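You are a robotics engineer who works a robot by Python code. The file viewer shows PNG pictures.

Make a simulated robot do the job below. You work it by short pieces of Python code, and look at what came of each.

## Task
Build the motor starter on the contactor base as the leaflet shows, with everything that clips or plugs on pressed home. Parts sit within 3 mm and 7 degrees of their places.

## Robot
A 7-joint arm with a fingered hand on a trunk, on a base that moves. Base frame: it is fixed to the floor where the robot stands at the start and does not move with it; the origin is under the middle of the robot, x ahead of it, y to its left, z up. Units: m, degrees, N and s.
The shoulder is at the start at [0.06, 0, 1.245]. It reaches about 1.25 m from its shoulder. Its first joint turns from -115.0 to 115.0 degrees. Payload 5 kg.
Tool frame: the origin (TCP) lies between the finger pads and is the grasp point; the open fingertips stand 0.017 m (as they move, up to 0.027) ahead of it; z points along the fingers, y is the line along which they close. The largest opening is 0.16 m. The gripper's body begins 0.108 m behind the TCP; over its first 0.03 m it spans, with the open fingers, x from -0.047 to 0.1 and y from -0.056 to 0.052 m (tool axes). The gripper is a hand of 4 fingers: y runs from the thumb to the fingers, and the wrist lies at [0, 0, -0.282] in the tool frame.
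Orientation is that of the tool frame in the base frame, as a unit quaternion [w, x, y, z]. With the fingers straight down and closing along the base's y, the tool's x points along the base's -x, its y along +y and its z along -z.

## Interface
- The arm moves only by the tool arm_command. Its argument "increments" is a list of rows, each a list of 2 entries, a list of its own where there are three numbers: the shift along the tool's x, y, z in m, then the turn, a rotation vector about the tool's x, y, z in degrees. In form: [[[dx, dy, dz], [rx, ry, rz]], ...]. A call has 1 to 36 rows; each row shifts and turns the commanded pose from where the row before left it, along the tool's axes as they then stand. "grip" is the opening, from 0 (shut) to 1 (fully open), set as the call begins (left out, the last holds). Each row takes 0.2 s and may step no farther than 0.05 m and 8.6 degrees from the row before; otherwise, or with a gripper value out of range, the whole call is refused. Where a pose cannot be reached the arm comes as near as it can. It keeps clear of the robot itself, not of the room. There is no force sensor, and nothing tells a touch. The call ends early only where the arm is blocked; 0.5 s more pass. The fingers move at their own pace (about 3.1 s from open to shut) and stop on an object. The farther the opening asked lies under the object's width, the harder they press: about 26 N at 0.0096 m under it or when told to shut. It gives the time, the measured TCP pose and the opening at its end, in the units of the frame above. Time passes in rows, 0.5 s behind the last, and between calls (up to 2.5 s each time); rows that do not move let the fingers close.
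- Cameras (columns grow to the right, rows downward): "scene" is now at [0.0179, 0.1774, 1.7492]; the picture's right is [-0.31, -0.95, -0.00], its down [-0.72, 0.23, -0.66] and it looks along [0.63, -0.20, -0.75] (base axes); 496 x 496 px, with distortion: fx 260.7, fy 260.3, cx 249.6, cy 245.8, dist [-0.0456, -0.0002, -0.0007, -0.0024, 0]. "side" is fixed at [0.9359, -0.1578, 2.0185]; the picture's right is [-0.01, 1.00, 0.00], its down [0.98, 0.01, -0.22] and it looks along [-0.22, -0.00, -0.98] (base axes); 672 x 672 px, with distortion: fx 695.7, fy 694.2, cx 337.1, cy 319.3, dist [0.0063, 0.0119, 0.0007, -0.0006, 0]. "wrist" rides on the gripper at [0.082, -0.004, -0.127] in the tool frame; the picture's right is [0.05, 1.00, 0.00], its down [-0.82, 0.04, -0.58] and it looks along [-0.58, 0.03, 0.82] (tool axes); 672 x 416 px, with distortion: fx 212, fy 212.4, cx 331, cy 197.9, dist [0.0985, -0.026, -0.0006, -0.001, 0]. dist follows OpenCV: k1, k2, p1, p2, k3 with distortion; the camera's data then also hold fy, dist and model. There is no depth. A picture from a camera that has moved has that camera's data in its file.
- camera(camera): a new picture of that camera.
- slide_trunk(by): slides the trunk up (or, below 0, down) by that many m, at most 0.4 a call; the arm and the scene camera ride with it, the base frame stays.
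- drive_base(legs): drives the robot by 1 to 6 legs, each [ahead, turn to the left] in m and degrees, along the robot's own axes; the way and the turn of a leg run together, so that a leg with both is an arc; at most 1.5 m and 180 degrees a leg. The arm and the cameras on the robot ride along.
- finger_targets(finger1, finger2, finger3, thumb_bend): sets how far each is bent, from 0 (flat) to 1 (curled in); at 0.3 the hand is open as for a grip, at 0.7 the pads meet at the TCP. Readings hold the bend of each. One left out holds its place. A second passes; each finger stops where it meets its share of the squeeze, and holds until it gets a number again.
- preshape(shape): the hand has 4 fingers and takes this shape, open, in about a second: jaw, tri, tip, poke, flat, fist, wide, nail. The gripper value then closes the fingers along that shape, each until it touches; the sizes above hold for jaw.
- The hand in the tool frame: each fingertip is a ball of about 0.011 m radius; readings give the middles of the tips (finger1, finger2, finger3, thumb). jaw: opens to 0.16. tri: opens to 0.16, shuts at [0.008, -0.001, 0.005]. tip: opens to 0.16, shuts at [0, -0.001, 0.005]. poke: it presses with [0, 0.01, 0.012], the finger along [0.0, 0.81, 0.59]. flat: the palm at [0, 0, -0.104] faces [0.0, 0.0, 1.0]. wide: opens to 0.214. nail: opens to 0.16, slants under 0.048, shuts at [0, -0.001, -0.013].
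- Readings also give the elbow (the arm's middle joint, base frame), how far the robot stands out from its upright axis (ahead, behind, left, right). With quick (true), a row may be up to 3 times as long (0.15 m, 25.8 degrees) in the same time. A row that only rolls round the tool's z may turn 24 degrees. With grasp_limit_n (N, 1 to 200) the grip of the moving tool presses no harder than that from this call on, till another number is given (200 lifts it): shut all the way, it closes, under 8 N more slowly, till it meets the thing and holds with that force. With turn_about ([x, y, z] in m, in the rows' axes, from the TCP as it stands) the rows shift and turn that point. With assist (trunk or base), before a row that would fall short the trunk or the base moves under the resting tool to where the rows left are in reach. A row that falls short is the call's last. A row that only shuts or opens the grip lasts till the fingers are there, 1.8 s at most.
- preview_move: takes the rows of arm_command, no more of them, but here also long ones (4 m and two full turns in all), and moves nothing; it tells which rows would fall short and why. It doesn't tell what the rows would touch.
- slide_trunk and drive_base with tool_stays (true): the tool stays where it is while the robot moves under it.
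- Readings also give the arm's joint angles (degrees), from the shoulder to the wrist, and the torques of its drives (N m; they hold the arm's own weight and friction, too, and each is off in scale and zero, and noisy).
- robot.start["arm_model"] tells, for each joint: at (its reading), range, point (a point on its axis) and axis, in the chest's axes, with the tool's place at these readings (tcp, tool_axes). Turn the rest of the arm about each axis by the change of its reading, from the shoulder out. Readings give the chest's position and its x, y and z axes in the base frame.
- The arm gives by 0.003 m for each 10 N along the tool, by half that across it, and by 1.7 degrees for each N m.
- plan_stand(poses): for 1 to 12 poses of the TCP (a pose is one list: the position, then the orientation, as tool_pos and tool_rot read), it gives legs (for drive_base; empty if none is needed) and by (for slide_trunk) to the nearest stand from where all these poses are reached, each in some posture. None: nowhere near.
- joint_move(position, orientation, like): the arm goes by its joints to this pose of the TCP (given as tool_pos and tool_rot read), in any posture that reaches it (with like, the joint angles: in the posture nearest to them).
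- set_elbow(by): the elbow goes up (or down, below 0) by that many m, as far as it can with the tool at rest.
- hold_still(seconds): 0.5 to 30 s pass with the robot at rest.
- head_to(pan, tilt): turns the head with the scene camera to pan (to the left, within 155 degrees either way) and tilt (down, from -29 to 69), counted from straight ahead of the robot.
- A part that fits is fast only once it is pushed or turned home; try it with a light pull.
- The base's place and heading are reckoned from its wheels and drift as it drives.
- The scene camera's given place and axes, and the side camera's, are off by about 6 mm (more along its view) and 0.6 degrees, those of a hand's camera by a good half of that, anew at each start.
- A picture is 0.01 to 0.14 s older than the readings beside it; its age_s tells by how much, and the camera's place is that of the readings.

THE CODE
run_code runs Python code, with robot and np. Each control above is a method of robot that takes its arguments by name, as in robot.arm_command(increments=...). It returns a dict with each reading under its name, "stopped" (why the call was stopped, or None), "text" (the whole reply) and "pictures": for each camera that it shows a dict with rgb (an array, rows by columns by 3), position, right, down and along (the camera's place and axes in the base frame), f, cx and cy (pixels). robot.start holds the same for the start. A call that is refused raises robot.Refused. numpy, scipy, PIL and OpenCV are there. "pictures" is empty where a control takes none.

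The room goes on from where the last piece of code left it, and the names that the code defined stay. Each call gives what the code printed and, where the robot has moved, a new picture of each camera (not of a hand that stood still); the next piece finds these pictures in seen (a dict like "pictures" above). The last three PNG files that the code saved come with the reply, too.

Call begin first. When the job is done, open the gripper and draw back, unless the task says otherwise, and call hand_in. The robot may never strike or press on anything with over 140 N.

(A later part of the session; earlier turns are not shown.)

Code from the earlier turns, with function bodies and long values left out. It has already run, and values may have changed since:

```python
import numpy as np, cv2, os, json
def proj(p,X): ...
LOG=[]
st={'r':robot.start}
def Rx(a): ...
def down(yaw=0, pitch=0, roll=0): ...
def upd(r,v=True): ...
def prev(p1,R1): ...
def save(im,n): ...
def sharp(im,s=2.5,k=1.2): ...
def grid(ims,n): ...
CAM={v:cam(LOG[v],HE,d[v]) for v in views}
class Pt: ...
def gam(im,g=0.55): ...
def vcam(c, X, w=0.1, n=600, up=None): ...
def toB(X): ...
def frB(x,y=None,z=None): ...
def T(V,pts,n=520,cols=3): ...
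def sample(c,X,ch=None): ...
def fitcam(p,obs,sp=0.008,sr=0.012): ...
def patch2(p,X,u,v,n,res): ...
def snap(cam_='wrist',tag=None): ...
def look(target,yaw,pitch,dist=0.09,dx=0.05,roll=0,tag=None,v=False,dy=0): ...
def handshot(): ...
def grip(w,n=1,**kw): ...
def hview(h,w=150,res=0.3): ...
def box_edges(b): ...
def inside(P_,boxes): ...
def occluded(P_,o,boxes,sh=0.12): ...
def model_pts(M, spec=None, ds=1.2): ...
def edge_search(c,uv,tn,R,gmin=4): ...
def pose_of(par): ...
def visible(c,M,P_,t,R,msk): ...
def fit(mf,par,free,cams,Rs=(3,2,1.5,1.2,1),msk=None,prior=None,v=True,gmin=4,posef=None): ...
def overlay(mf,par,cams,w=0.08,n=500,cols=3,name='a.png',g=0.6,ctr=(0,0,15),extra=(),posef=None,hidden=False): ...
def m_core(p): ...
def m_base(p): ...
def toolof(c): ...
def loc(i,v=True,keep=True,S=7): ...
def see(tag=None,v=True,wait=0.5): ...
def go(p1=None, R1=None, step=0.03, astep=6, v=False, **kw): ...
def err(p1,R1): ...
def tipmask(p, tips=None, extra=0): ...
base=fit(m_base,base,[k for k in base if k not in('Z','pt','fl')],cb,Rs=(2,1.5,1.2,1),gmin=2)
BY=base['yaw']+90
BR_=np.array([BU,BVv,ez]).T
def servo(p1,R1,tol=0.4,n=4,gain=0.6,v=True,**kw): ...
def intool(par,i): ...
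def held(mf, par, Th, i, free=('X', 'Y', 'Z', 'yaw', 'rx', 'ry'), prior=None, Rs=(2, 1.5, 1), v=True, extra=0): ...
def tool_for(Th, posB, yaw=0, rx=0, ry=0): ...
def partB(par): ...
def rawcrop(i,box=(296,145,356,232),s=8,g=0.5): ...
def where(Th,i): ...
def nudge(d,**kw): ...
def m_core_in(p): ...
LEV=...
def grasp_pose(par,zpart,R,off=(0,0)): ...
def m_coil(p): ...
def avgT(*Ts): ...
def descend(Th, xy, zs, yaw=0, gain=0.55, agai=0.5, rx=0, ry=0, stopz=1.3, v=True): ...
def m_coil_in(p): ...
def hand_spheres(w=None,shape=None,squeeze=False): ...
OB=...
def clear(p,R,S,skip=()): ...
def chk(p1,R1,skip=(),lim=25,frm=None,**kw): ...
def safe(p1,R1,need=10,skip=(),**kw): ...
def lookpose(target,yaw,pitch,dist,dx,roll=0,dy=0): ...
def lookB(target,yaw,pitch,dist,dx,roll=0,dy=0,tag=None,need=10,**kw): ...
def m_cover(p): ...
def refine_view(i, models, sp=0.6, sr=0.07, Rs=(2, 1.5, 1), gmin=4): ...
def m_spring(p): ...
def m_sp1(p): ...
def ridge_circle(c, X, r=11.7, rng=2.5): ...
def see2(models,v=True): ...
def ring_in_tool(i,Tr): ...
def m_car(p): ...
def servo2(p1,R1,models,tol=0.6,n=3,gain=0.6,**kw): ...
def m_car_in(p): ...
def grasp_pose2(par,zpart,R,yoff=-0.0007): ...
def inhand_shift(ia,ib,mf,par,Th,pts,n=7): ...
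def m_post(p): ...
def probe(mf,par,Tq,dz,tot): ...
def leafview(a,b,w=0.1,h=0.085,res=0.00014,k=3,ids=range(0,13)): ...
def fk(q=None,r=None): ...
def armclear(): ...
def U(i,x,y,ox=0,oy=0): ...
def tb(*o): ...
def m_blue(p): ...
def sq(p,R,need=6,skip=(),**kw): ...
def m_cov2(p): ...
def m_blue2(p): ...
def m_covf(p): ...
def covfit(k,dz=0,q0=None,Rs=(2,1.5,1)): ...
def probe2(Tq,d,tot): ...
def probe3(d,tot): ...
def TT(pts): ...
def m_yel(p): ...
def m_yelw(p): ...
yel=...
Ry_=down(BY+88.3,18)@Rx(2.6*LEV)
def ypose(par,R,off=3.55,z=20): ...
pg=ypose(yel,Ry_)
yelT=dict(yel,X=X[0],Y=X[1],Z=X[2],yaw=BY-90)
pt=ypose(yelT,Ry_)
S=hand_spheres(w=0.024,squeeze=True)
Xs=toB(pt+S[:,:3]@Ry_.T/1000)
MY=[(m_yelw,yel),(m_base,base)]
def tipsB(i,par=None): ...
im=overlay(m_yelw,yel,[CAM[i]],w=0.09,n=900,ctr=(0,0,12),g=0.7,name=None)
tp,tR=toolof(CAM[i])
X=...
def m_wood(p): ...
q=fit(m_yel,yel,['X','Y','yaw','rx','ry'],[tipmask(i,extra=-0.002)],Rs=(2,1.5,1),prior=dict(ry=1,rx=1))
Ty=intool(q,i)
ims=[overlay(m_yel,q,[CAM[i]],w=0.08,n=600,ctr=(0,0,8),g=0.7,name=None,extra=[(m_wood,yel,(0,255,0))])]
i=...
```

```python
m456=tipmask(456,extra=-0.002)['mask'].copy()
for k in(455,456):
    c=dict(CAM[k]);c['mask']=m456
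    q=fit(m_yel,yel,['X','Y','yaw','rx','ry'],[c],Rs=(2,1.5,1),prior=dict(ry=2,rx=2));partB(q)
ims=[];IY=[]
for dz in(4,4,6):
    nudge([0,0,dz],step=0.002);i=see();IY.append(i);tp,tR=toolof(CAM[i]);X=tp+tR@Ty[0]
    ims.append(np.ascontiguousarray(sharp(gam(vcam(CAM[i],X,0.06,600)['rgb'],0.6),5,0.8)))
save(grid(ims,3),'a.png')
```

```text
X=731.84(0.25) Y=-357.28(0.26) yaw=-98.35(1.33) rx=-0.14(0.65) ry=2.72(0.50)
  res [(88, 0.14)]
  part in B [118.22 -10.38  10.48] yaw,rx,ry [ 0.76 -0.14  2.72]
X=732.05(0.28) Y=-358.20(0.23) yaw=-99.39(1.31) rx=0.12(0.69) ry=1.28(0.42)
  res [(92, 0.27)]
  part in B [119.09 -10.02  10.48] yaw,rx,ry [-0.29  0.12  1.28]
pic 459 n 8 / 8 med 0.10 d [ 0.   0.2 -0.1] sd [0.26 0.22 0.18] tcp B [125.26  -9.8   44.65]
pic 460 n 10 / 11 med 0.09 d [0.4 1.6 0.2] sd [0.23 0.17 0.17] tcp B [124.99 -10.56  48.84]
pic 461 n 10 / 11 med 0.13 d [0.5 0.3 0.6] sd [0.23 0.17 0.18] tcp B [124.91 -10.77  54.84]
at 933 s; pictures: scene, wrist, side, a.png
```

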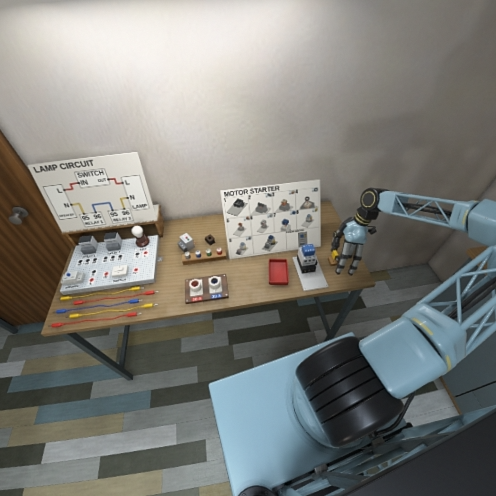

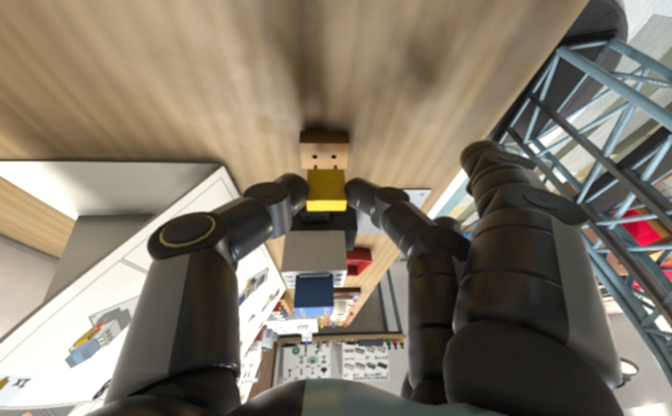

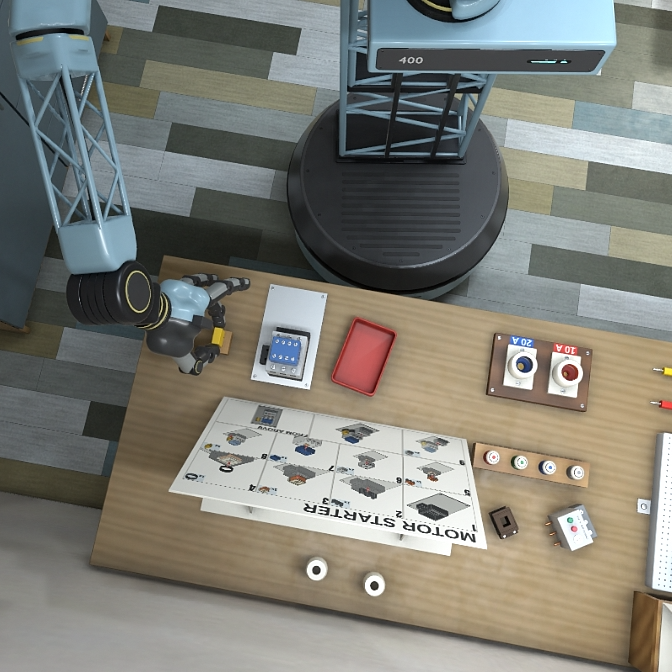

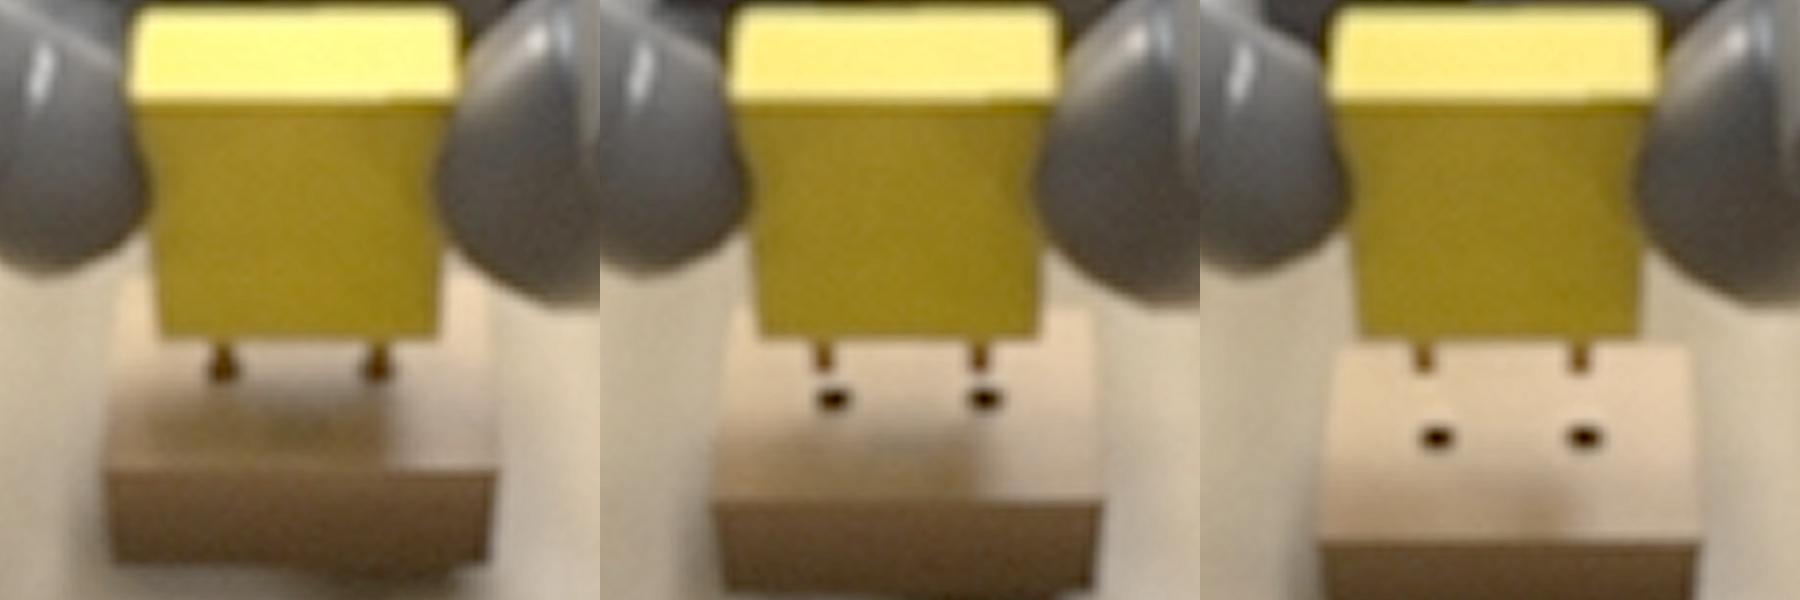

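```python
from scipy.ndimage import map_coordinates,gaussian_filter1d
def prof(c,F,ch=None):
    # F: points (n,m,3) -> mean over m
    uv=proj(c,F.reshape(-1,3)).reshape(F.shape[:2]+(2,));im=c['rgb'].astype(float)
    g=im[...,1] if ch is None else ch(im)
    return map_coordinates(g,[uv[...,1],uv[...,0]],order=3).mean(1)
def edgepos(c,t,R,fn,s0,span=2.5,ch=None):
    s=np.arange(s0-span,s0+span,0.05);F=np.array([[t+R@np.array(fn(a,b))/1000 for b in np.linspace(-1,1,15)] for a in s])
    p=gaussian_filter1d(prof(c,F,ch),4,order=1);k=np.argmax(np.abs(p));return round(s[k],2)
t0,R0=pose_of(yel)
def yedges(k,t,R):
    c=CAM[k]
    return dict(bot=edgepos(c,t,R,lambda a,b:(a,5*b,0),6.05),topR=edgepos(c,t,R,lambda a,b:(a,9*b,30),6.05),topL=edgepos(c,t,R,lambda a,b:(a,9*b,30),-6.05),
      yb0=edgepos(c,t,R,lambda a,b:(6.05,a,3+2*b),-13.65,2),yb1=edgepos(c,t,R,lambda a,b:(6.05,a,3+2*b),13.65,2),
      yt0=edgepos(c,t,R,lambda a,b:(-2+2*b,a,30),-13.65,2),yt1=edgepos(c,t,R,lambda a,b:(-2+2*b,a,30),13.65,2))
for k in(452,453,454,455,456): print(k,yedges(k,t0,R0))
Ty0=intool(yel,456)
for k in(457,458,459,460,461):
    tp,tR=toolof(CAM[k]);print(k,yedges(k,tp+tR@Ty0[0],tR@Ty0[1]))
def blob(c,t,R,x,y,z,r=3,plane='xy'):
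    g=np.arange(-r,r+.01,0.1);A,B=np.meshgrid(g,g,indexing='ij');P_=np.stack([x+A,y+B,np.full_like(A,z)],-1)
    uv=proj(c,(t+P_.reshape(-1,3)@R.T/1000));v=map_coordinates(c['rgb'].astype(float).mean(2),[uv[:,1],uv[:,0]],order=3).reshape(A.shape)
    w=np.maximum((v.min()+np.median(v))/2*1.0+0.15*(np.median(v)-v.min())-v,0);return np.array([x+(w*A).sum()/w.sum(),y+(w*B).sum()/w.sum()])
for k in(460,461): print('holder holes',k,[blob(CAM[k],t0,R0,0.3,s*8,0,2.6).round(2) for s in(-1,1)])
tb_,Rb_=frB(0,0,0),BR_
for k in(195,196,269,270,447,448,449,455,458): print('socket',k,[blob(CAM[k],tb_,Rb_,38.3,s*8,18.3).round(2) for s in(-1,1)])
```

```text
452 {'bot': np.float64(5.9), 'topR': np.float64(6.7), 'topL': np.float64(-6.2), 'yb0': np.float64(-15.1), 'yb1': np.float64(13.85), 'yt0': np.float64(-13.75), 'yt1': np.float64(13.75)}
453 {'bot': np.float64(5.55), 'topR': np.float64(6.75), 'topL': np.float64(-6.3), 'yb0': np.float64(-15.15), 'yb1': np.float64(13.7), 'yt0': np.float64(-13.75), 'yt1': np.float64(13.8)}
454 {'bot': np.float64(5.25), 'topR': np.float64(6.5), 'topL': np.float64(-6.55), 'yb0': np.float64(-15.15), 'yb1': np.float64(13.75), 'yt0': np.float64(-13.75), 'yt1': np.float64(13.9)}
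455 {'bot': np.float64(4.75), 'topR': np.float64(6.6), 'topL': np.float64(-6.5), 'yb0': np.float64(-15.0), 'yb1': np.float64(13.7), 'yt0': np.float64(-13.75), 'yt1': np.float64(13.9)}
456 {'bot': np.float64(5.85), 'topR': np.float64(6.55), 'topL': np.float64(-6.7), 'yb0': np.float64(-14.8), 'yb1': np.float64(14.2), 'yt0': np.float64(-13.55), 'yt1': np.float64(14.25)}
457 {'bot': np.float64(6.0), 'topR': np.float64(6.55), 'topL': np.float64(-6.8), 'yb0': np.float64(-13.7), 'yb1': np.float64(14.25), 'yt0': np.float64(-13.65), 'yt1': np.float64(14.4)}
458 {'bot': np.float64(5.95), 'topR': np.float64(6.55), 'topL': np.float64(-6.85), 'yb0': np.float64(-13.5), 'yb1': np.float64(14.15), 'yt0': np.float64(-13.6), 'yt1': np.float64(14.5)}
459 {'bot': np.float64(5.7), 'topR': np.float64(6.6), 'topL': np.float64(-6.75), 'yb0': np.float64(-13.4), 'yb1': np.float64(14.15), 'yt0': np.float64(-13.7), 'yt1': np.float64(14.45)}
460 {'bot': np.float64(5.7), 'topR': np.float64(6.55), 'topL': np.float64(-6.85), 'yb0': np.float64(-13.4), 'yb1': np.float64(14.15), 'yt0': np.float64(-13.8), 'yt1': np.float64(14.45)}
461 {'bot': np.float64(5.9), 'topR': np.float64(6.6), 'topL': np.float64(-6.7), 'yb0': np.float64(-13.45), 'yb1': np.float64(14.15), 'yt0': np.float64(-13.85), 'yt1': np.float64(14.45)}
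holder holes 460 [array([ 0.36, -7.62]), array([0.36, 8.27])]
holder holes 461 [array([ 0.33, -7.68]), array([0.34, 8.17])]
socket 195 [array([38.11, -8.07]), array([38.31,  7.9 ])]
socket 196 [array([38.32, -8.01]), array([38.32,  7.88])]
socket 269 [array([38.07, -8.11]), array([38.14,  7.95])]
socket 270 [array([38.18, -8.11]), array([38.22,  7.82])]
socket 447 [array([37.91, -7.94]), array([37.73,  8.04])]
socket 448 [array([37.8, -8.3]), array([37.63,  7.93])]
socket 449 [array([36.86, -7.94]), array([37.11,  8.05])]
socket 455 [array([37.37, -8.15]), array([37.82,  7.91])]
socket 458 [array([37.63, -7.94]), array([37.43,  8.08])]
at 933 s; pictures: none, as the robot has not moved
```

```python
OB.pop('yellow')
Ty=(Ty0[0]+Ty0[1]@np.array([0,0.0003,0]),Ty0[1])
p1,R1=tool_for(Ty,(100,-5,38),yaw=0.1);sq(p1,R1,step=0.01)
IH=[]
for x in(75,55):
    p1,R1=tool_for(Ty,(x,0,38),yaw=0.1);sq(p1,R1,step=0.008);i=see();IH.append(i);where(Ty,i)
for z in(0,0.5):
    for k in [460,461]+IH: print('holder holes z',z,k,[blob(CAM[k],t0,R0,0.3,s*8,z,2.6).round(2) for s in(-1,1)])
for k in IH: print('socket',k,[blob(CAM[k],tb_,Rb_,38.3,s*8,18.8).round(2) for s in(-1,1)])
tp,tR=toolof(CAM[i]);print(yedges(i,tp+tR@Ty0[0],tR@Ty0[1]),st['r']['joint angles'])
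save(np.ascontiguousarray(sharp(gam(vcam(CAM[i],frB(45,0,35),0.11,900)['rgb'],0.55),5,0.8)),'a.png')
```

```text
pic 462 n 20 / 22 med 0.16 d [ 0.9  0.1 -0.4] sd [0.11 0.08 0.09] tcp B [79.8   1.31 63.71]
  held part in B [74.41  0.9  38.96] yaw,rx,ry [ 0.17 -0.04  0.1 ]
pic 463 n 21 / 22 med 0.14 d [ 0.1  0.5 -0.1] sd [0.08 0.07 0.07] tcp B [61.32  0.33 62.66]
  held part in B [55.94 -0.08 37.91] yaw,rx,ry [ 0.15 -0.05  0.09]
holder holes z 0 460 [array([ 0.36, -7.62]), array([0.36, 8.27])]
holder holes z 0 461 [array([ 0.33, -7.68]), array([0.34, 8.17])]
holder holes z 0 462 [array([ 0.04, -7.74]), array([0.06, 8.28])]
holder holes z 0 463 [array([-0.01, -7.86]), array([0.04, 8.15])]
holder holes z 0.5 460 [array([ 0.84, -7.58]), array([0.84, 8.24])]
holder holes z 0.5 461 [array([ 0.78, -7.65]), array([0.79, 8.15])]
holder holes z 0.5 462 [array([ 0.31, -7.66]), array([0.33, 8.3 ])]
holder holes z 0.5 463 [array([ 0.2 , -7.78]), array([0.25, 8.17])]
socket 462 [array([38.8 , -8.53]), array([39.03, 10.5 ])]
socket 463 [array([37.26, -8.81]), array([36.02,  9.47])]
{'bot': np.float64(6.25), 'topR': np.float64(6.6), 'topL': np.float64(-6.65), 'yb0': np.float64(-14.0), 'yb1': np.float64(14.8), 'yt0': np.float64(-13.7), 'yt1': np.float64(14.45)} [81.9, 73.8, 64.9, 105.3, -59.0, 57.5, -162.4]
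at 938 s; pictures: scene, wrist, side, a.png
```

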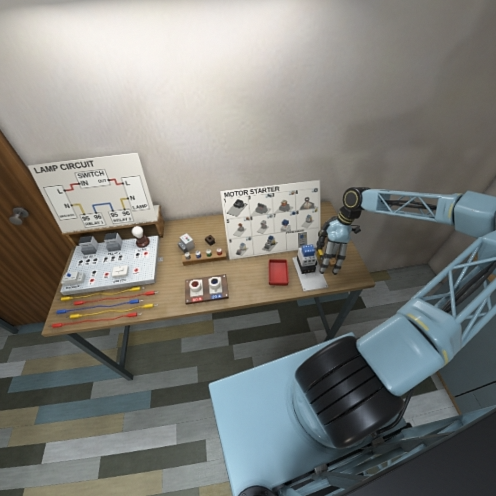

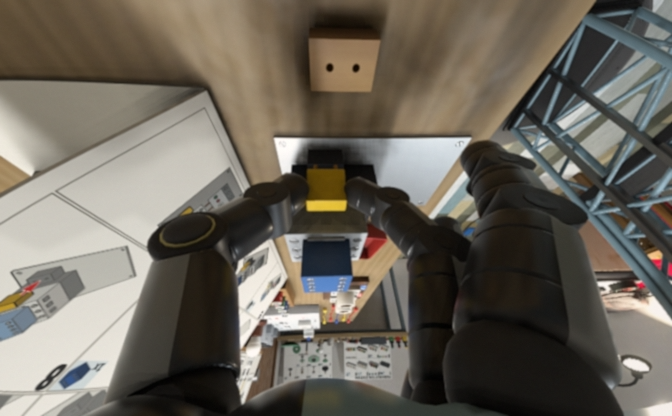

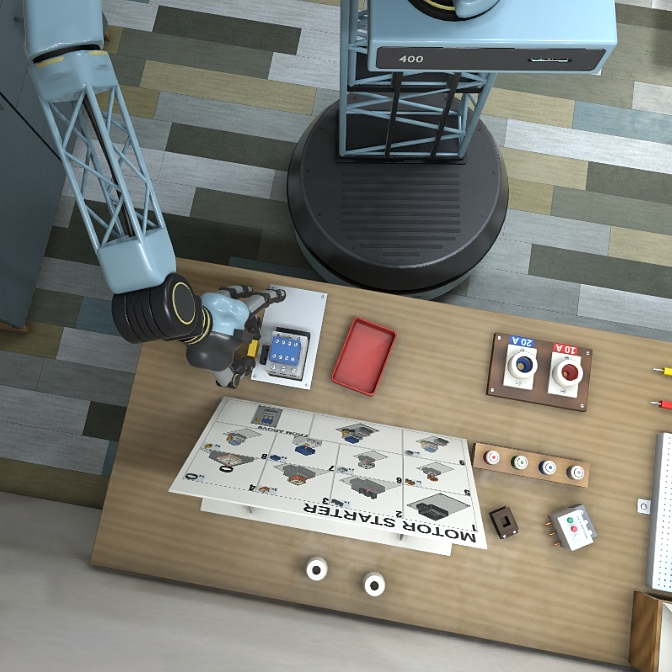

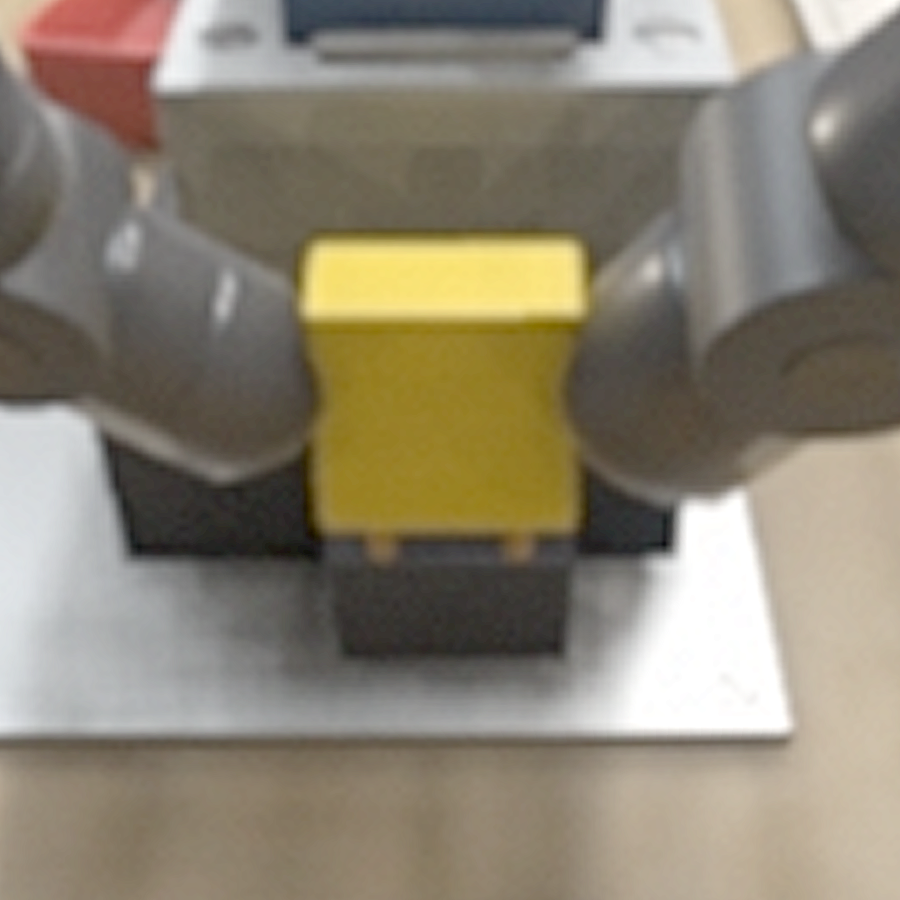

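```python
def seeY():
    i=see(v=False);return i
p1,R1=tool_for(Ty,(44,0,34),yaw=0.1);go(p1,R1,step=0.004);i=see();where(Ty,i)
p1,R1=tool_for(Ty,(40,0,33.5),yaw=0.1);go(p1,st['est'][1],step=0.002);i=see();where(Ty,i)
i,b=descend(Ty,(38.45,-0.05),[33,32,31],yaw=0.1,gain=0.55,agai=0,stopz=2)
def pinview(i,n=800):
    q=vcam(CAM[i],frB(38.4,0,22),0.05,n);im=np.ascontiguousarray(sharp(gam(q['rgb'],0.45),6,0.8));tp,tR=toolof(CAM[i]);t=tp+tR@Ty[0];R=tR@Ty[1]
    for s in(-1,1):
        a=proj(q,frB(38.35,s*8,18.8));cv2.circle(im,(int(a[0]),int(a[1])),2,(255,0,0),-1)
        a=proj(q,t+R@np.array([0,s*8,-10])/1000);cv2.circle(im,(int(a[0]),int(a[1])),2,(0,255,0),-1)
    return im
save(grid([pinview(i-2),pinview(i)],2),'a.png');print(tipsB(i).round(1))
```

```text
pic 464 n 20 / 21 med 0.14 d [-0.2  0.1  0.4] sd [0.07 0.05 0.06] tcp B [49.25  0.32 58.58]
  held part in B [43.87 -0.09 33.83] yaw,rx,ry [ 0.11 -0.04  0.08]
pic 465 n 18 / 18 med 0.10 d [-0.   0.3 -0.1] sd [0.07 0.07 0.07] tcp B [45.64  0.26 57.51]
  held part in B [40.25 -0.14 32.77] yaw,rx,ry [ 0.14 -0.03  0.1 ]
pic 466 aim z 33  held part in B [38.46  0.24 33.62] yaw,rx,ry [ 0.14 -0.05  0.1 ]
pic 467 aim z 32  held part in B [38.61 -0.49 31.95] yaw,rx,ry [ 0.14 -0.07  0.1 ]
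pic 468 aim z 31  held part in B [38.63 -0.5  32.  ] yaw,rx,ry [ 0.15 -0.07  0.1 ]
[[ 42.3 -22.4  52. ]
 [ 42.4  23.9  51.8]]
at 943 s; pictures: scene, wrist, side, a.png
```

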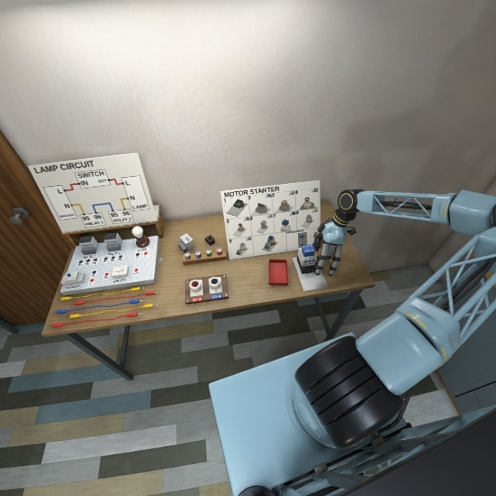

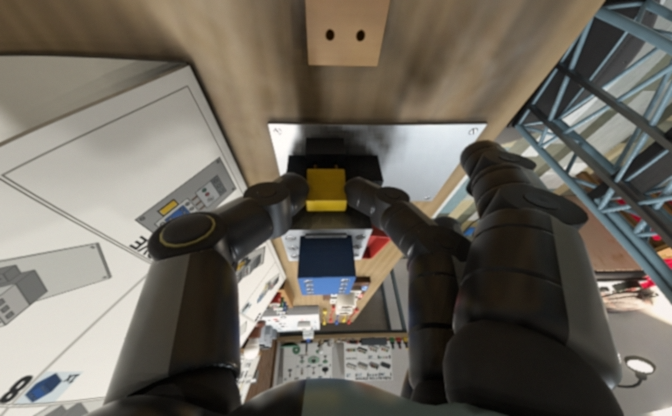

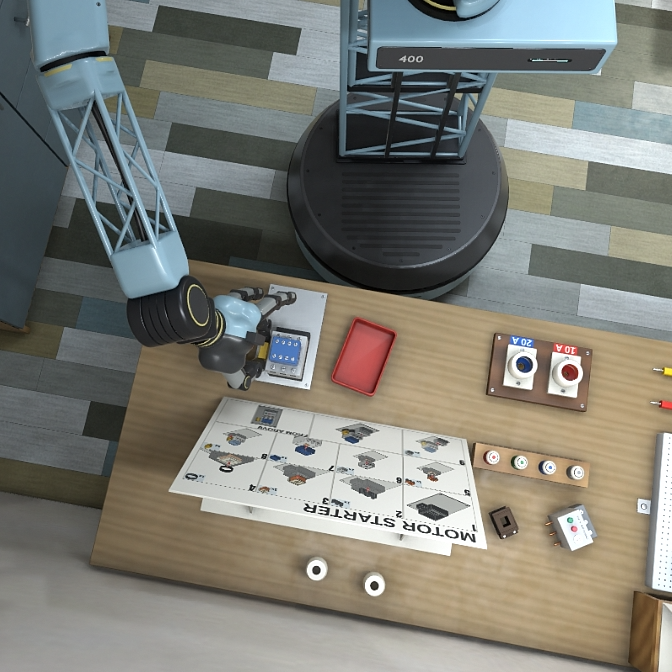

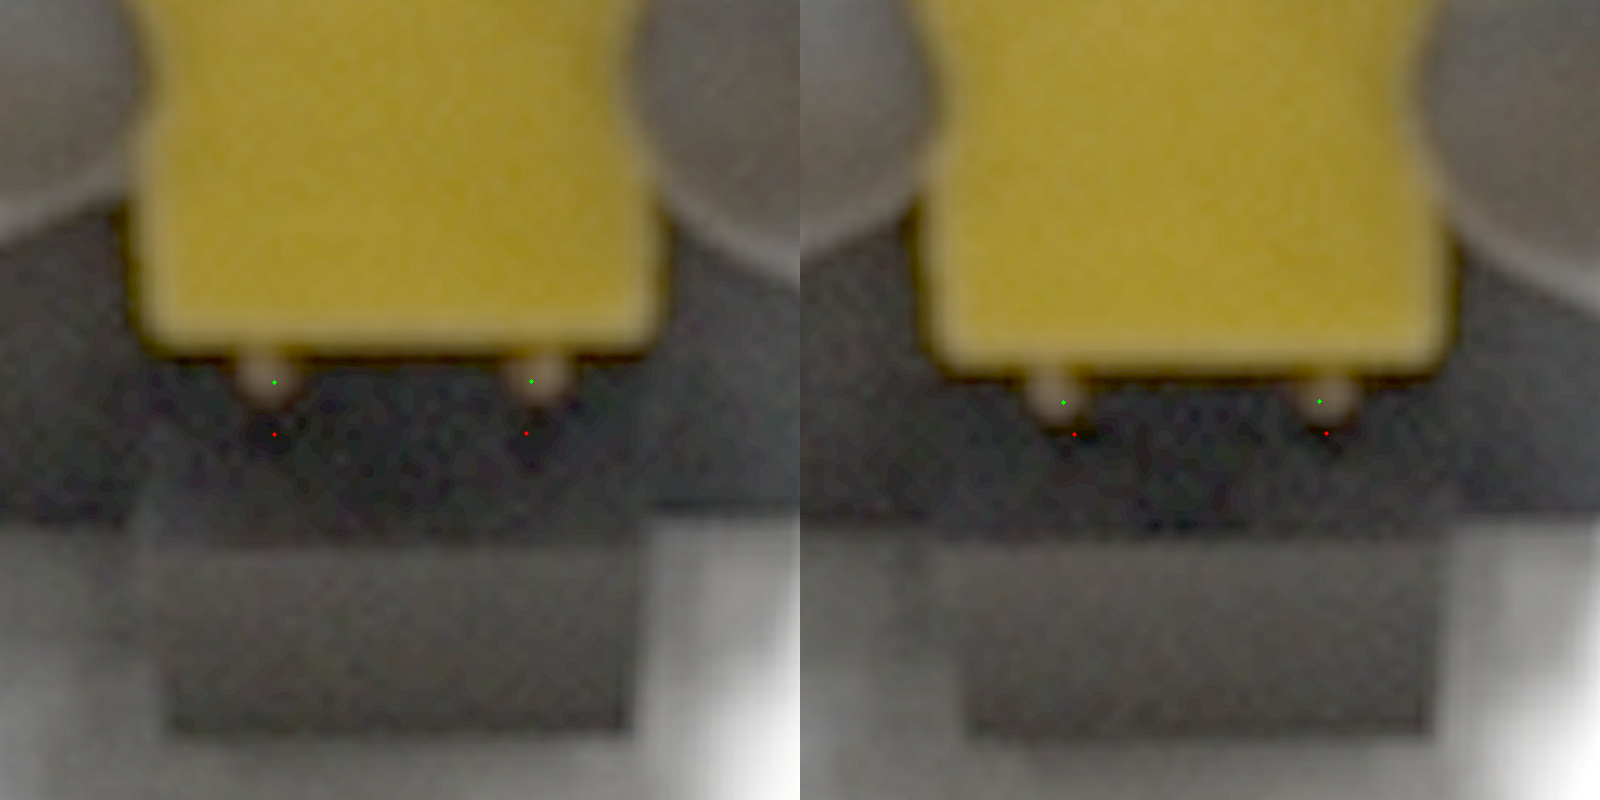

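```python
def ychk(i):
    tp,tR=toolof(CAM[i]);e=yedges(i,tp+tR@Ty0[0],tR@Ty0[1]);print('     edges',{k:float(v) for k,v in e.items()},'tau2',st['r']['joint torques'][1:4]);return e
ims=[]
for z in(30.3,29.3,28,26.5,25):
    i,b=descend(Ty,(38.4,-0.05),[z],yaw=0.1,gain=0.5,agai=0,stopz=1.5);e=ychk(i);ims.append(pinview(i,500))
    if b[2]-z>1.5 or abs(e['topR']-6.6)>0.7: break
save(grid(ims,3),'a.png')
```

```text
pic 469 aim z 30.3  held part in B [37.96  0.75 29.73] yaw,rx,ry [ 0.14 -0.08  0.09]
     edges {'bot': 6.6, 'topR': 6.55, 'topL': -6.65, 'yb0': -14.05, 'yb1': 14.65, 'yt0': -13.8, 'yt1': 14.4} tau2 [-41.74, 14.97, -3.54]
pic 470 aim z 29.3  held part in B [38.99 -0.32 28.53] yaw,rx,ry [ 0.12 -0.07  0.11]
     edges {'bot': 6.65, 'topR': 6.6, 'topL': -6.65, 'yb0': -13.95, 'yb1': 14.75, 'yt0': -13.8, 'yt1': 14.4} tau2 [-41.29, 15.52, -3.23]
pic 471 aim z 28  held part in B [38.06 -0.07 28.26] yaw,rx,ry [ 0.11 -0.04  0.11]
     edges {'bot': 6.65, 'topR': 6.55, 'topL': -6.65, 'yb0': -14.05, 'yb1': 14.75, 'yt0': -13.8, 'yt1': 14.45} tau2 [-42.11, 15.48, -2.97]
pic 472 aim z 26.5  held part in B [38.38  0.09 26.64] yaw,rx,ry [ 0.12 -0.02  0.12]
     edges {'bot': 6.6, 'topR': 6.55, 'topL': -6.7, 'yb0': -14.1, 'yb1': 14.75, 'yt0': -13.85, 'yt1': 14.5} tau2 [-41.79, 15.58, -3.33]
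pic 473 aim z 25  held part in B [38.49  0.12 25.82] yaw,rx,ry [ 0.12 -0.02  0.1 ]
     edges {'bot': 5.85, 'topR': 6.5, 'topL': -7.05, 'yb0': -13.95, 'yb1': 14.6, 'yt0': -13.95, 'yt1': 14.4} tau2 [-42.5, 14.96, -2.51]
at 948 s; pictures: scene, wrist, side, a.png
```

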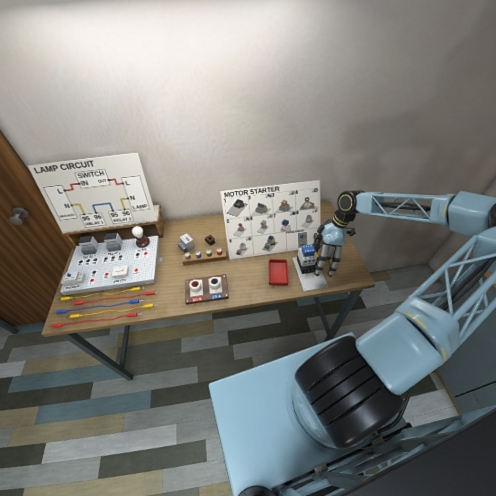

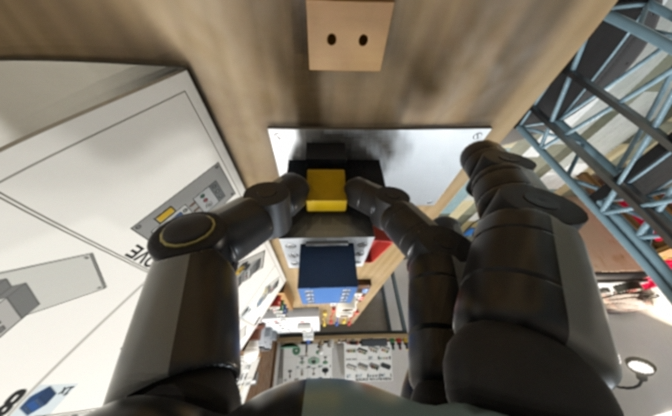

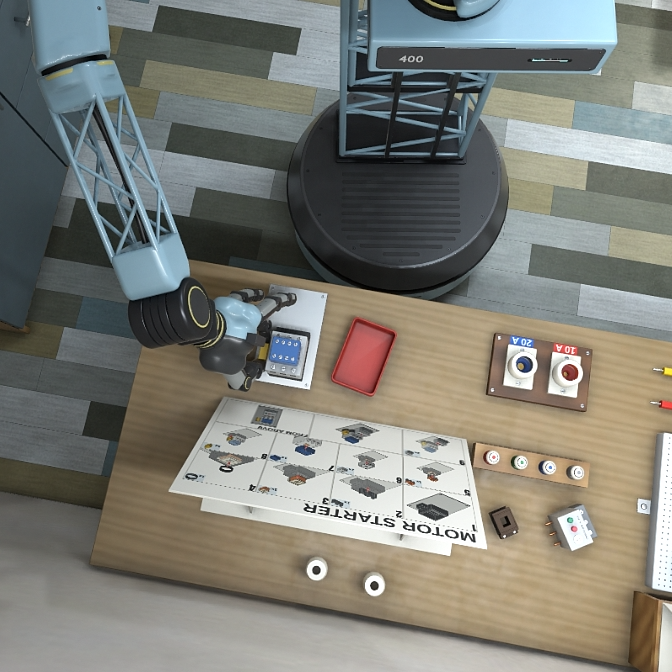

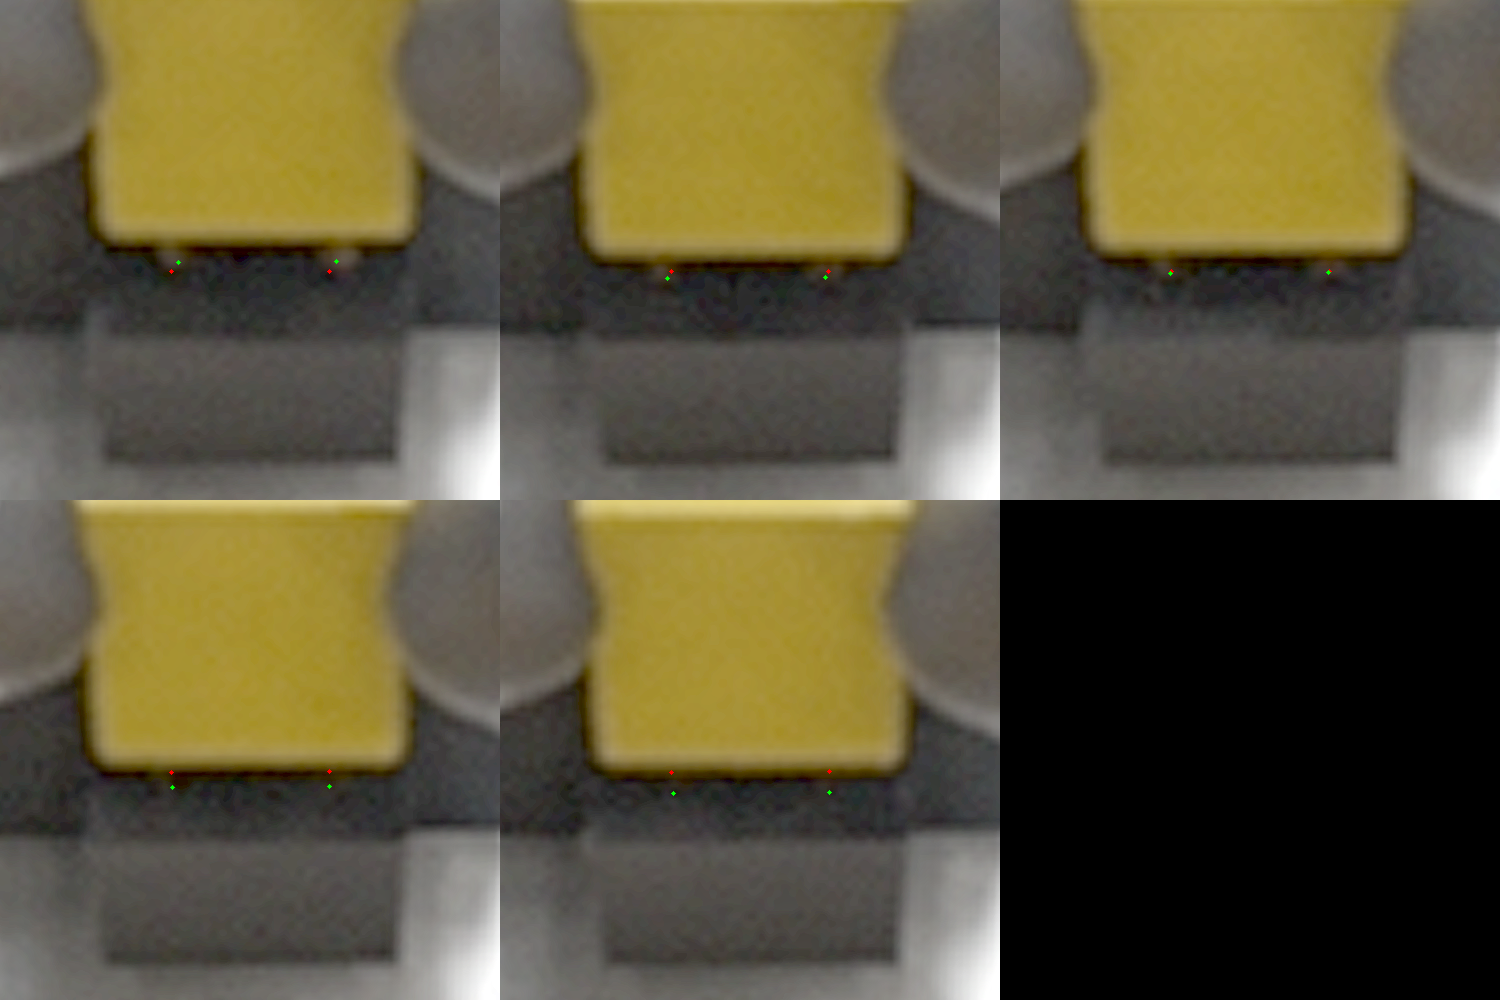

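```python
def ypos(i):
    # plug pose from its bottom and top edges, taken against the picture before contact
    tp,tR=toolof(CAM[i]);e=yedges(i,tp+tR@Ty0[0],tR@Ty0[1]);b=toB(tp+tR@Ty[0])
    print(i,'rigid',b.round(2),'d_bot %.2f d_topR %.2f d_topL %.2f dy %.2f'%(e['bot']-6.6,e['topR']-6.57,e['topL']+6.67,(e['yt0']+e['yt1'])/2-0.32),'tau',st['r']['joint torques'][1:4],'w',st['r']['gripper_width']);return b,e
grip(0.0,2,grasp_limit_n=18);i=see(v=False);ypos(i)
for k in range(3):
    nudge([0,0,-1]);i=see(v=False);b,e=ypos(i)
    if e['bot']<4.6: break
save(pinview(i,800),'a.png')
```

```text
w 0.0243 [[0.0299, 0.0953, 0.0034], [0.0006, 0.0221, 0.0058], [-0.0305, 0.0945, 0.0048], [0.0005, -0.0241, 0.0027]] None
474 rigid [38.5   0.16 25.73] d_bot -0.90 d_topR -0.12 d_topL -0.58 dy -0.45 tau [-41.67, 15.21, -2.69] w 0.0242
475 rigid [38.42 -0.62 24.59] d_bot -0.85 d_topR -0.12 d_topL -0.48 dy -0.42 tau [-41.37, 14.86, -2.94] w 0.0242
476 rigid [38.49 -0.5  22.74] d_bot -0.95 d_topR -0.17 d_topL -0.53 dy -0.40 tau [-42.44, 14.72, -2.93] w 0.0242
477 rigid [38.53 -0.43 22.55] d_bot -0.95 d_topR -0.17 d_topL -0.58 dy -0.45 tau [-41.46, 15.2, -3.06] w 0.0242
at 952 s; pictures: scene, wrist, side, a.png
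```

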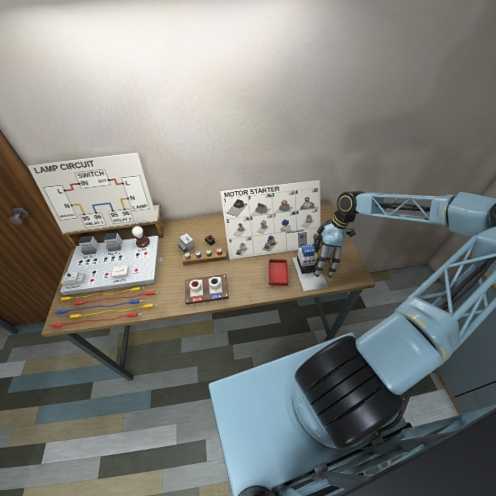

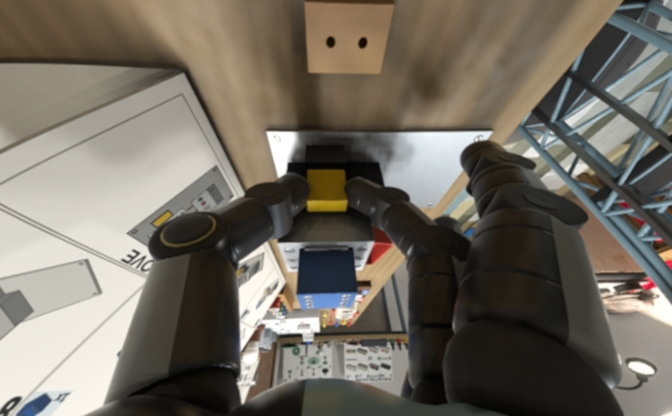

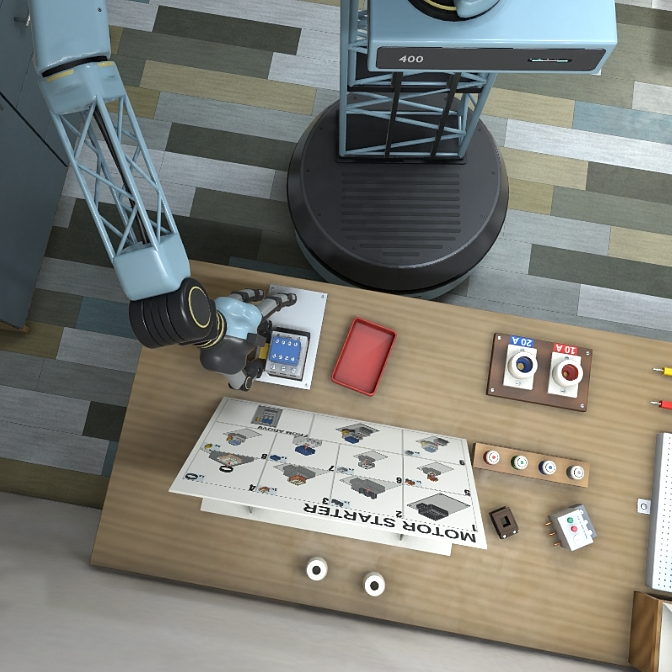

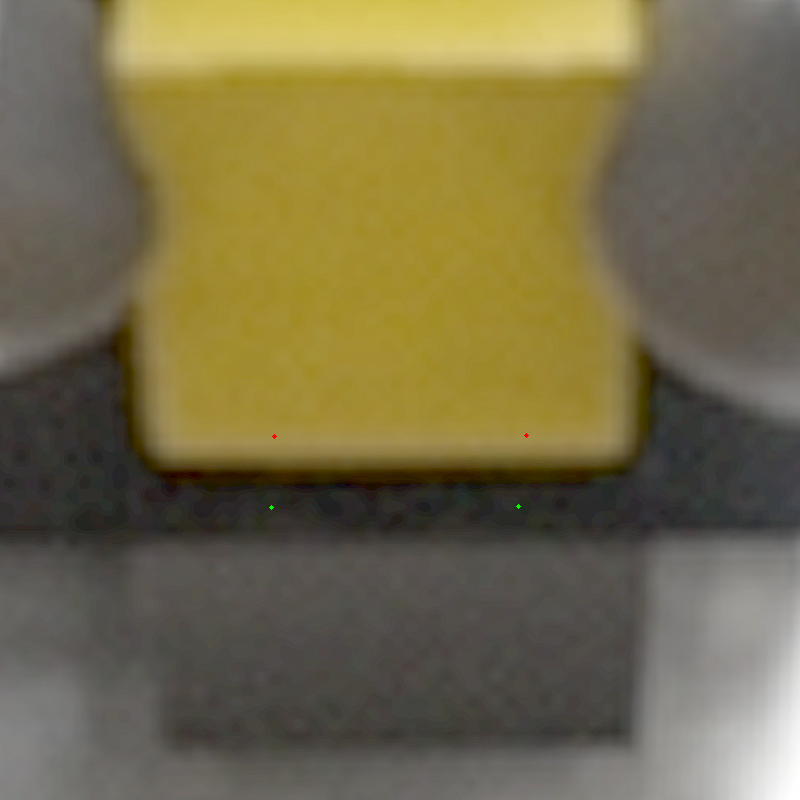

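```python
tot=0
for k,dz in enumerate((-1.3,-1.3,-1.2,-1,-1,-1,-1,-1.2,-1.2)):
    nudge([0,0.15 if k<2 else 0,dz]);tot+=dz;i=see(v=False);print('cmd %.1f'%tot,end=' ');b,e=ypos(i)
    if e['bot']<3.9: break
save(pinview(i,800),'a.png')
```

```text
cmd -1.3 478 rigid [38.59  0.4  20.4 ] d_bot -1.10 d_topR -0.37 d_topL -0.58 dy -0.52 tau [-41.84, 15.07, -3.97] w 0.024
cmd -2.6 479 rigid [38.56  0.35 19.25] d_bot -1.20 d_topR -0.37 d_topL -0.58 dy -0.55 tau [-42.56, 16.01, -3.18] w 0.0239
cmd -3.8 480 rigid [38.7   0.28 18.23] d_bot -1.10 d_topR -0.37 d_topL -0.53 dy -0.55 tau [-42.29, 14.63, -4.03] w 0.0239
cmd -4.8 481 rigid [38.03  0.43 17.6 ] d_bot -1.00 d_topR -0.57 d_topL -0.68 dy -0.74 tau [-43.11, 14.97, -5.54] w 0.0238
cmd -5.8 482 rigid [37.87  0.35 17.55] d_bot -1.10 d_topR -0.97 d_topL -0.73 dy -0.64 tau [-41.41, 13.03, -3.85] w 0.0238
cmd -6.8 483 rigid [37.9   0.36 17.26] d_bot -1.15 d_topR -0.72 d_topL -0.83 dy -0.62 tau [-40.94, 12.58, -4.66] w 0.0238
cmd -7.8 484 rigid [37.91  0.37 17.1 ] d_bot -1.35 d_topR -1.02 d_topL -1.28 dy -0.70 tau [-40.39, 11.29, -4.48] w 0.0238
cmd -9.0 485 rigid [37.78  0.5  16.83] d_bot -1.65 d_topR -1.57 d_topL -1.38 dy -0.70 tau [-39.22, 9.99, -3.2] w 0.0238
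cmd -10.2 486 rigid [37.78  0.54 16.63] d_bot -1.75 d_topR -2.02 d_topL -1.38 dy -0.77 tau [-38.33, 9.31, -4.78] w 0.0242
at 961 s; pictures: scene, wrist, side, a.png
```

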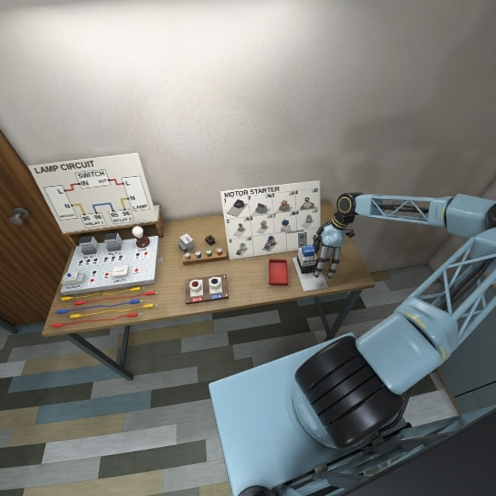

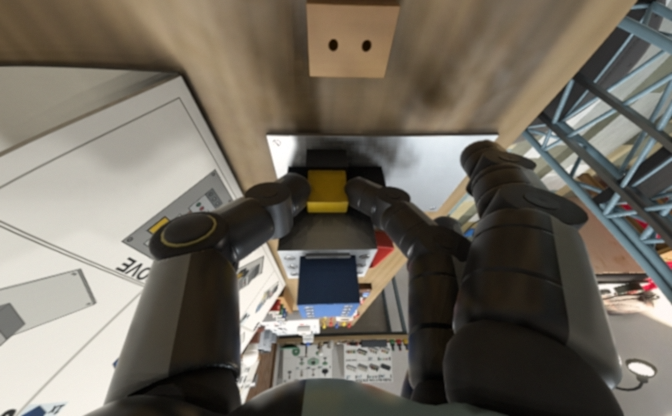

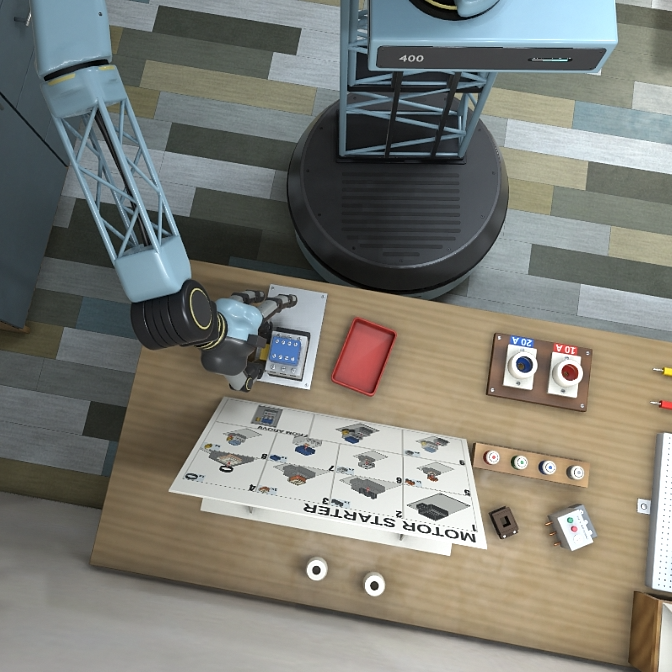

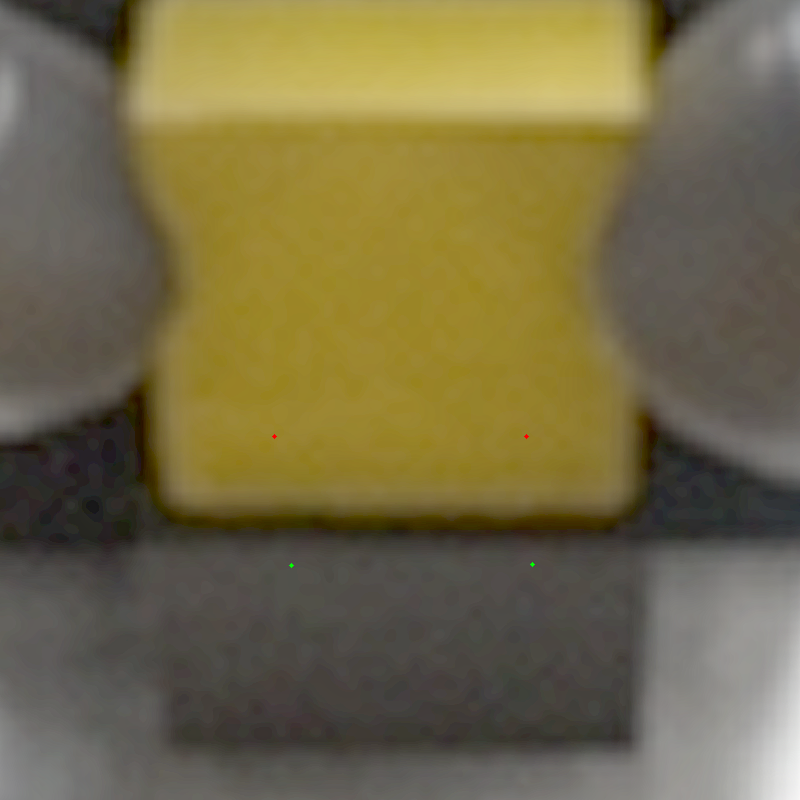

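```python
tT,RT=pose_of(yelT)
def yabs(i):
    e=yedges(i,tT,RT);print(i,'tcp',toB(toolof(CAM[i])[0]).round(2),'abs bot %.2f topR %.2f topL %.2f ybot %.2f ytop %.2f'%(e['bot'],e['topR'],e['topL'],(e['yb0']+e['yb1'])/2,(e['yt0']+e['yt1'])/2),'tau',st['r']['joint torques'][1:3])
for k in range(479,487): yabs(k)
for dz in(-1.5,-1.3,4,3,1.5,1,1,1):
    nudge([0,0,dz]);tot+=dz;i=see(v=False);print('cmd %.1f'%tot,end=' ');yabs(i)
```

```text
479 tcp [43.95  0.76 44.  ] abs bot 4.60 topR 5.10 topL -8.05 ybot 0.02 ytop -0.20 tau [-38.33, 9.31]
480 tcp [44.08  0.71 42.98] abs bot 5.85 topR 6.60 topL -6.80 ybot 0.05 ytop -0.20 tau [-38.33, 9.31]
481 tcp [43.41  0.91 42.34] abs bot 5.90 topR 6.60 topL -6.65 ybot -0.15 ytop -0.15 tau [-38.33, 9.31]
482 tcp [43.26  0.79 42.3 ] abs bot 5.75 topR 6.10 topL -6.75 ybot -0.10 ytop -0.17 tau [-38.33, 9.31]
483 tcp [43.3   0.76 42.01] abs bot 6.00 topR 6.85 topL -6.40 ybot -0.12 ytop -0.17 tau [-38.33, 9.31]
484 tcp [43.32  0.77 41.84] abs bot 6.00 topR 6.80 topL -6.65 ybot -0.17 ytop -0.20 tau [-38.33, 9.31]
485 tcp [43.2   0.88 41.58] abs bot 5.85 topR 6.50 topL -6.55 ybot -0.08 ytop -0.10 tau [-38.33, 9.31]
486 tcp [43.2   0.91 41.37] abs bot 5.90 topR 6.35 topL -6.45 ybot -0.08 ytop -0.12 tau [-38.33, 9.31]
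cmd -11.7 487 tcp [43.06  0.98 41.16] abs bot 5.75 topR 6.75 topL -6.40 ybot -0.25 ytop -0.20 tau [-37.2, 9.1]
cmd -13.0 488 tcp [43.14  0.9  40.97] abs bot 5.75 topR 6.65 topL -6.65 ybot -0.12 ytop -0.15 tau [-36.69, 6.58]
cmd -9.0 489 tcp [43.21  0.9  41.54] abs bot 5.80 topR 6.15 topL -6.65 ybot -0.10 ytop -0.10 tau [-40.33, 10.16]
cmd -6.0 490 tcp [43.22  0.8  41.92] abs bot 5.95 topR 6.85 topL -6.45 ybot -0.12 ytop -0.12 tau [-40.95, 12.99]
cmd -4.5 491 tcp [43.32  0.5  42.26] abs bot 5.90 topR 6.25 topL -6.60 ybot -0.15 ytop -0.20 tau [-42.91, 14.15]
cmd -3.5 492 tcp [43.31  0.31 42.58] abs bot 5.85 topR 6.60 topL -6.80 ybot -0.17 ytop -0.20 tau [-43.78, 14.87]
cmd -2.5 493 tcp [43.34  0.44 42.75] abs bot 5.90 topR 6.60 topL -6.70 ybot -0.15 ytop -0.20 tau [-43.87, 16.69]
cmd -1.5 494 tcp [44.38  0.4  45.68] abs bot 3.95 topR 3.95 topL -8.20 ybot -0.12 ytop -0.55 tau [-41.77, 15.38]
at 968 s; pictures: scene, wrist, side
```

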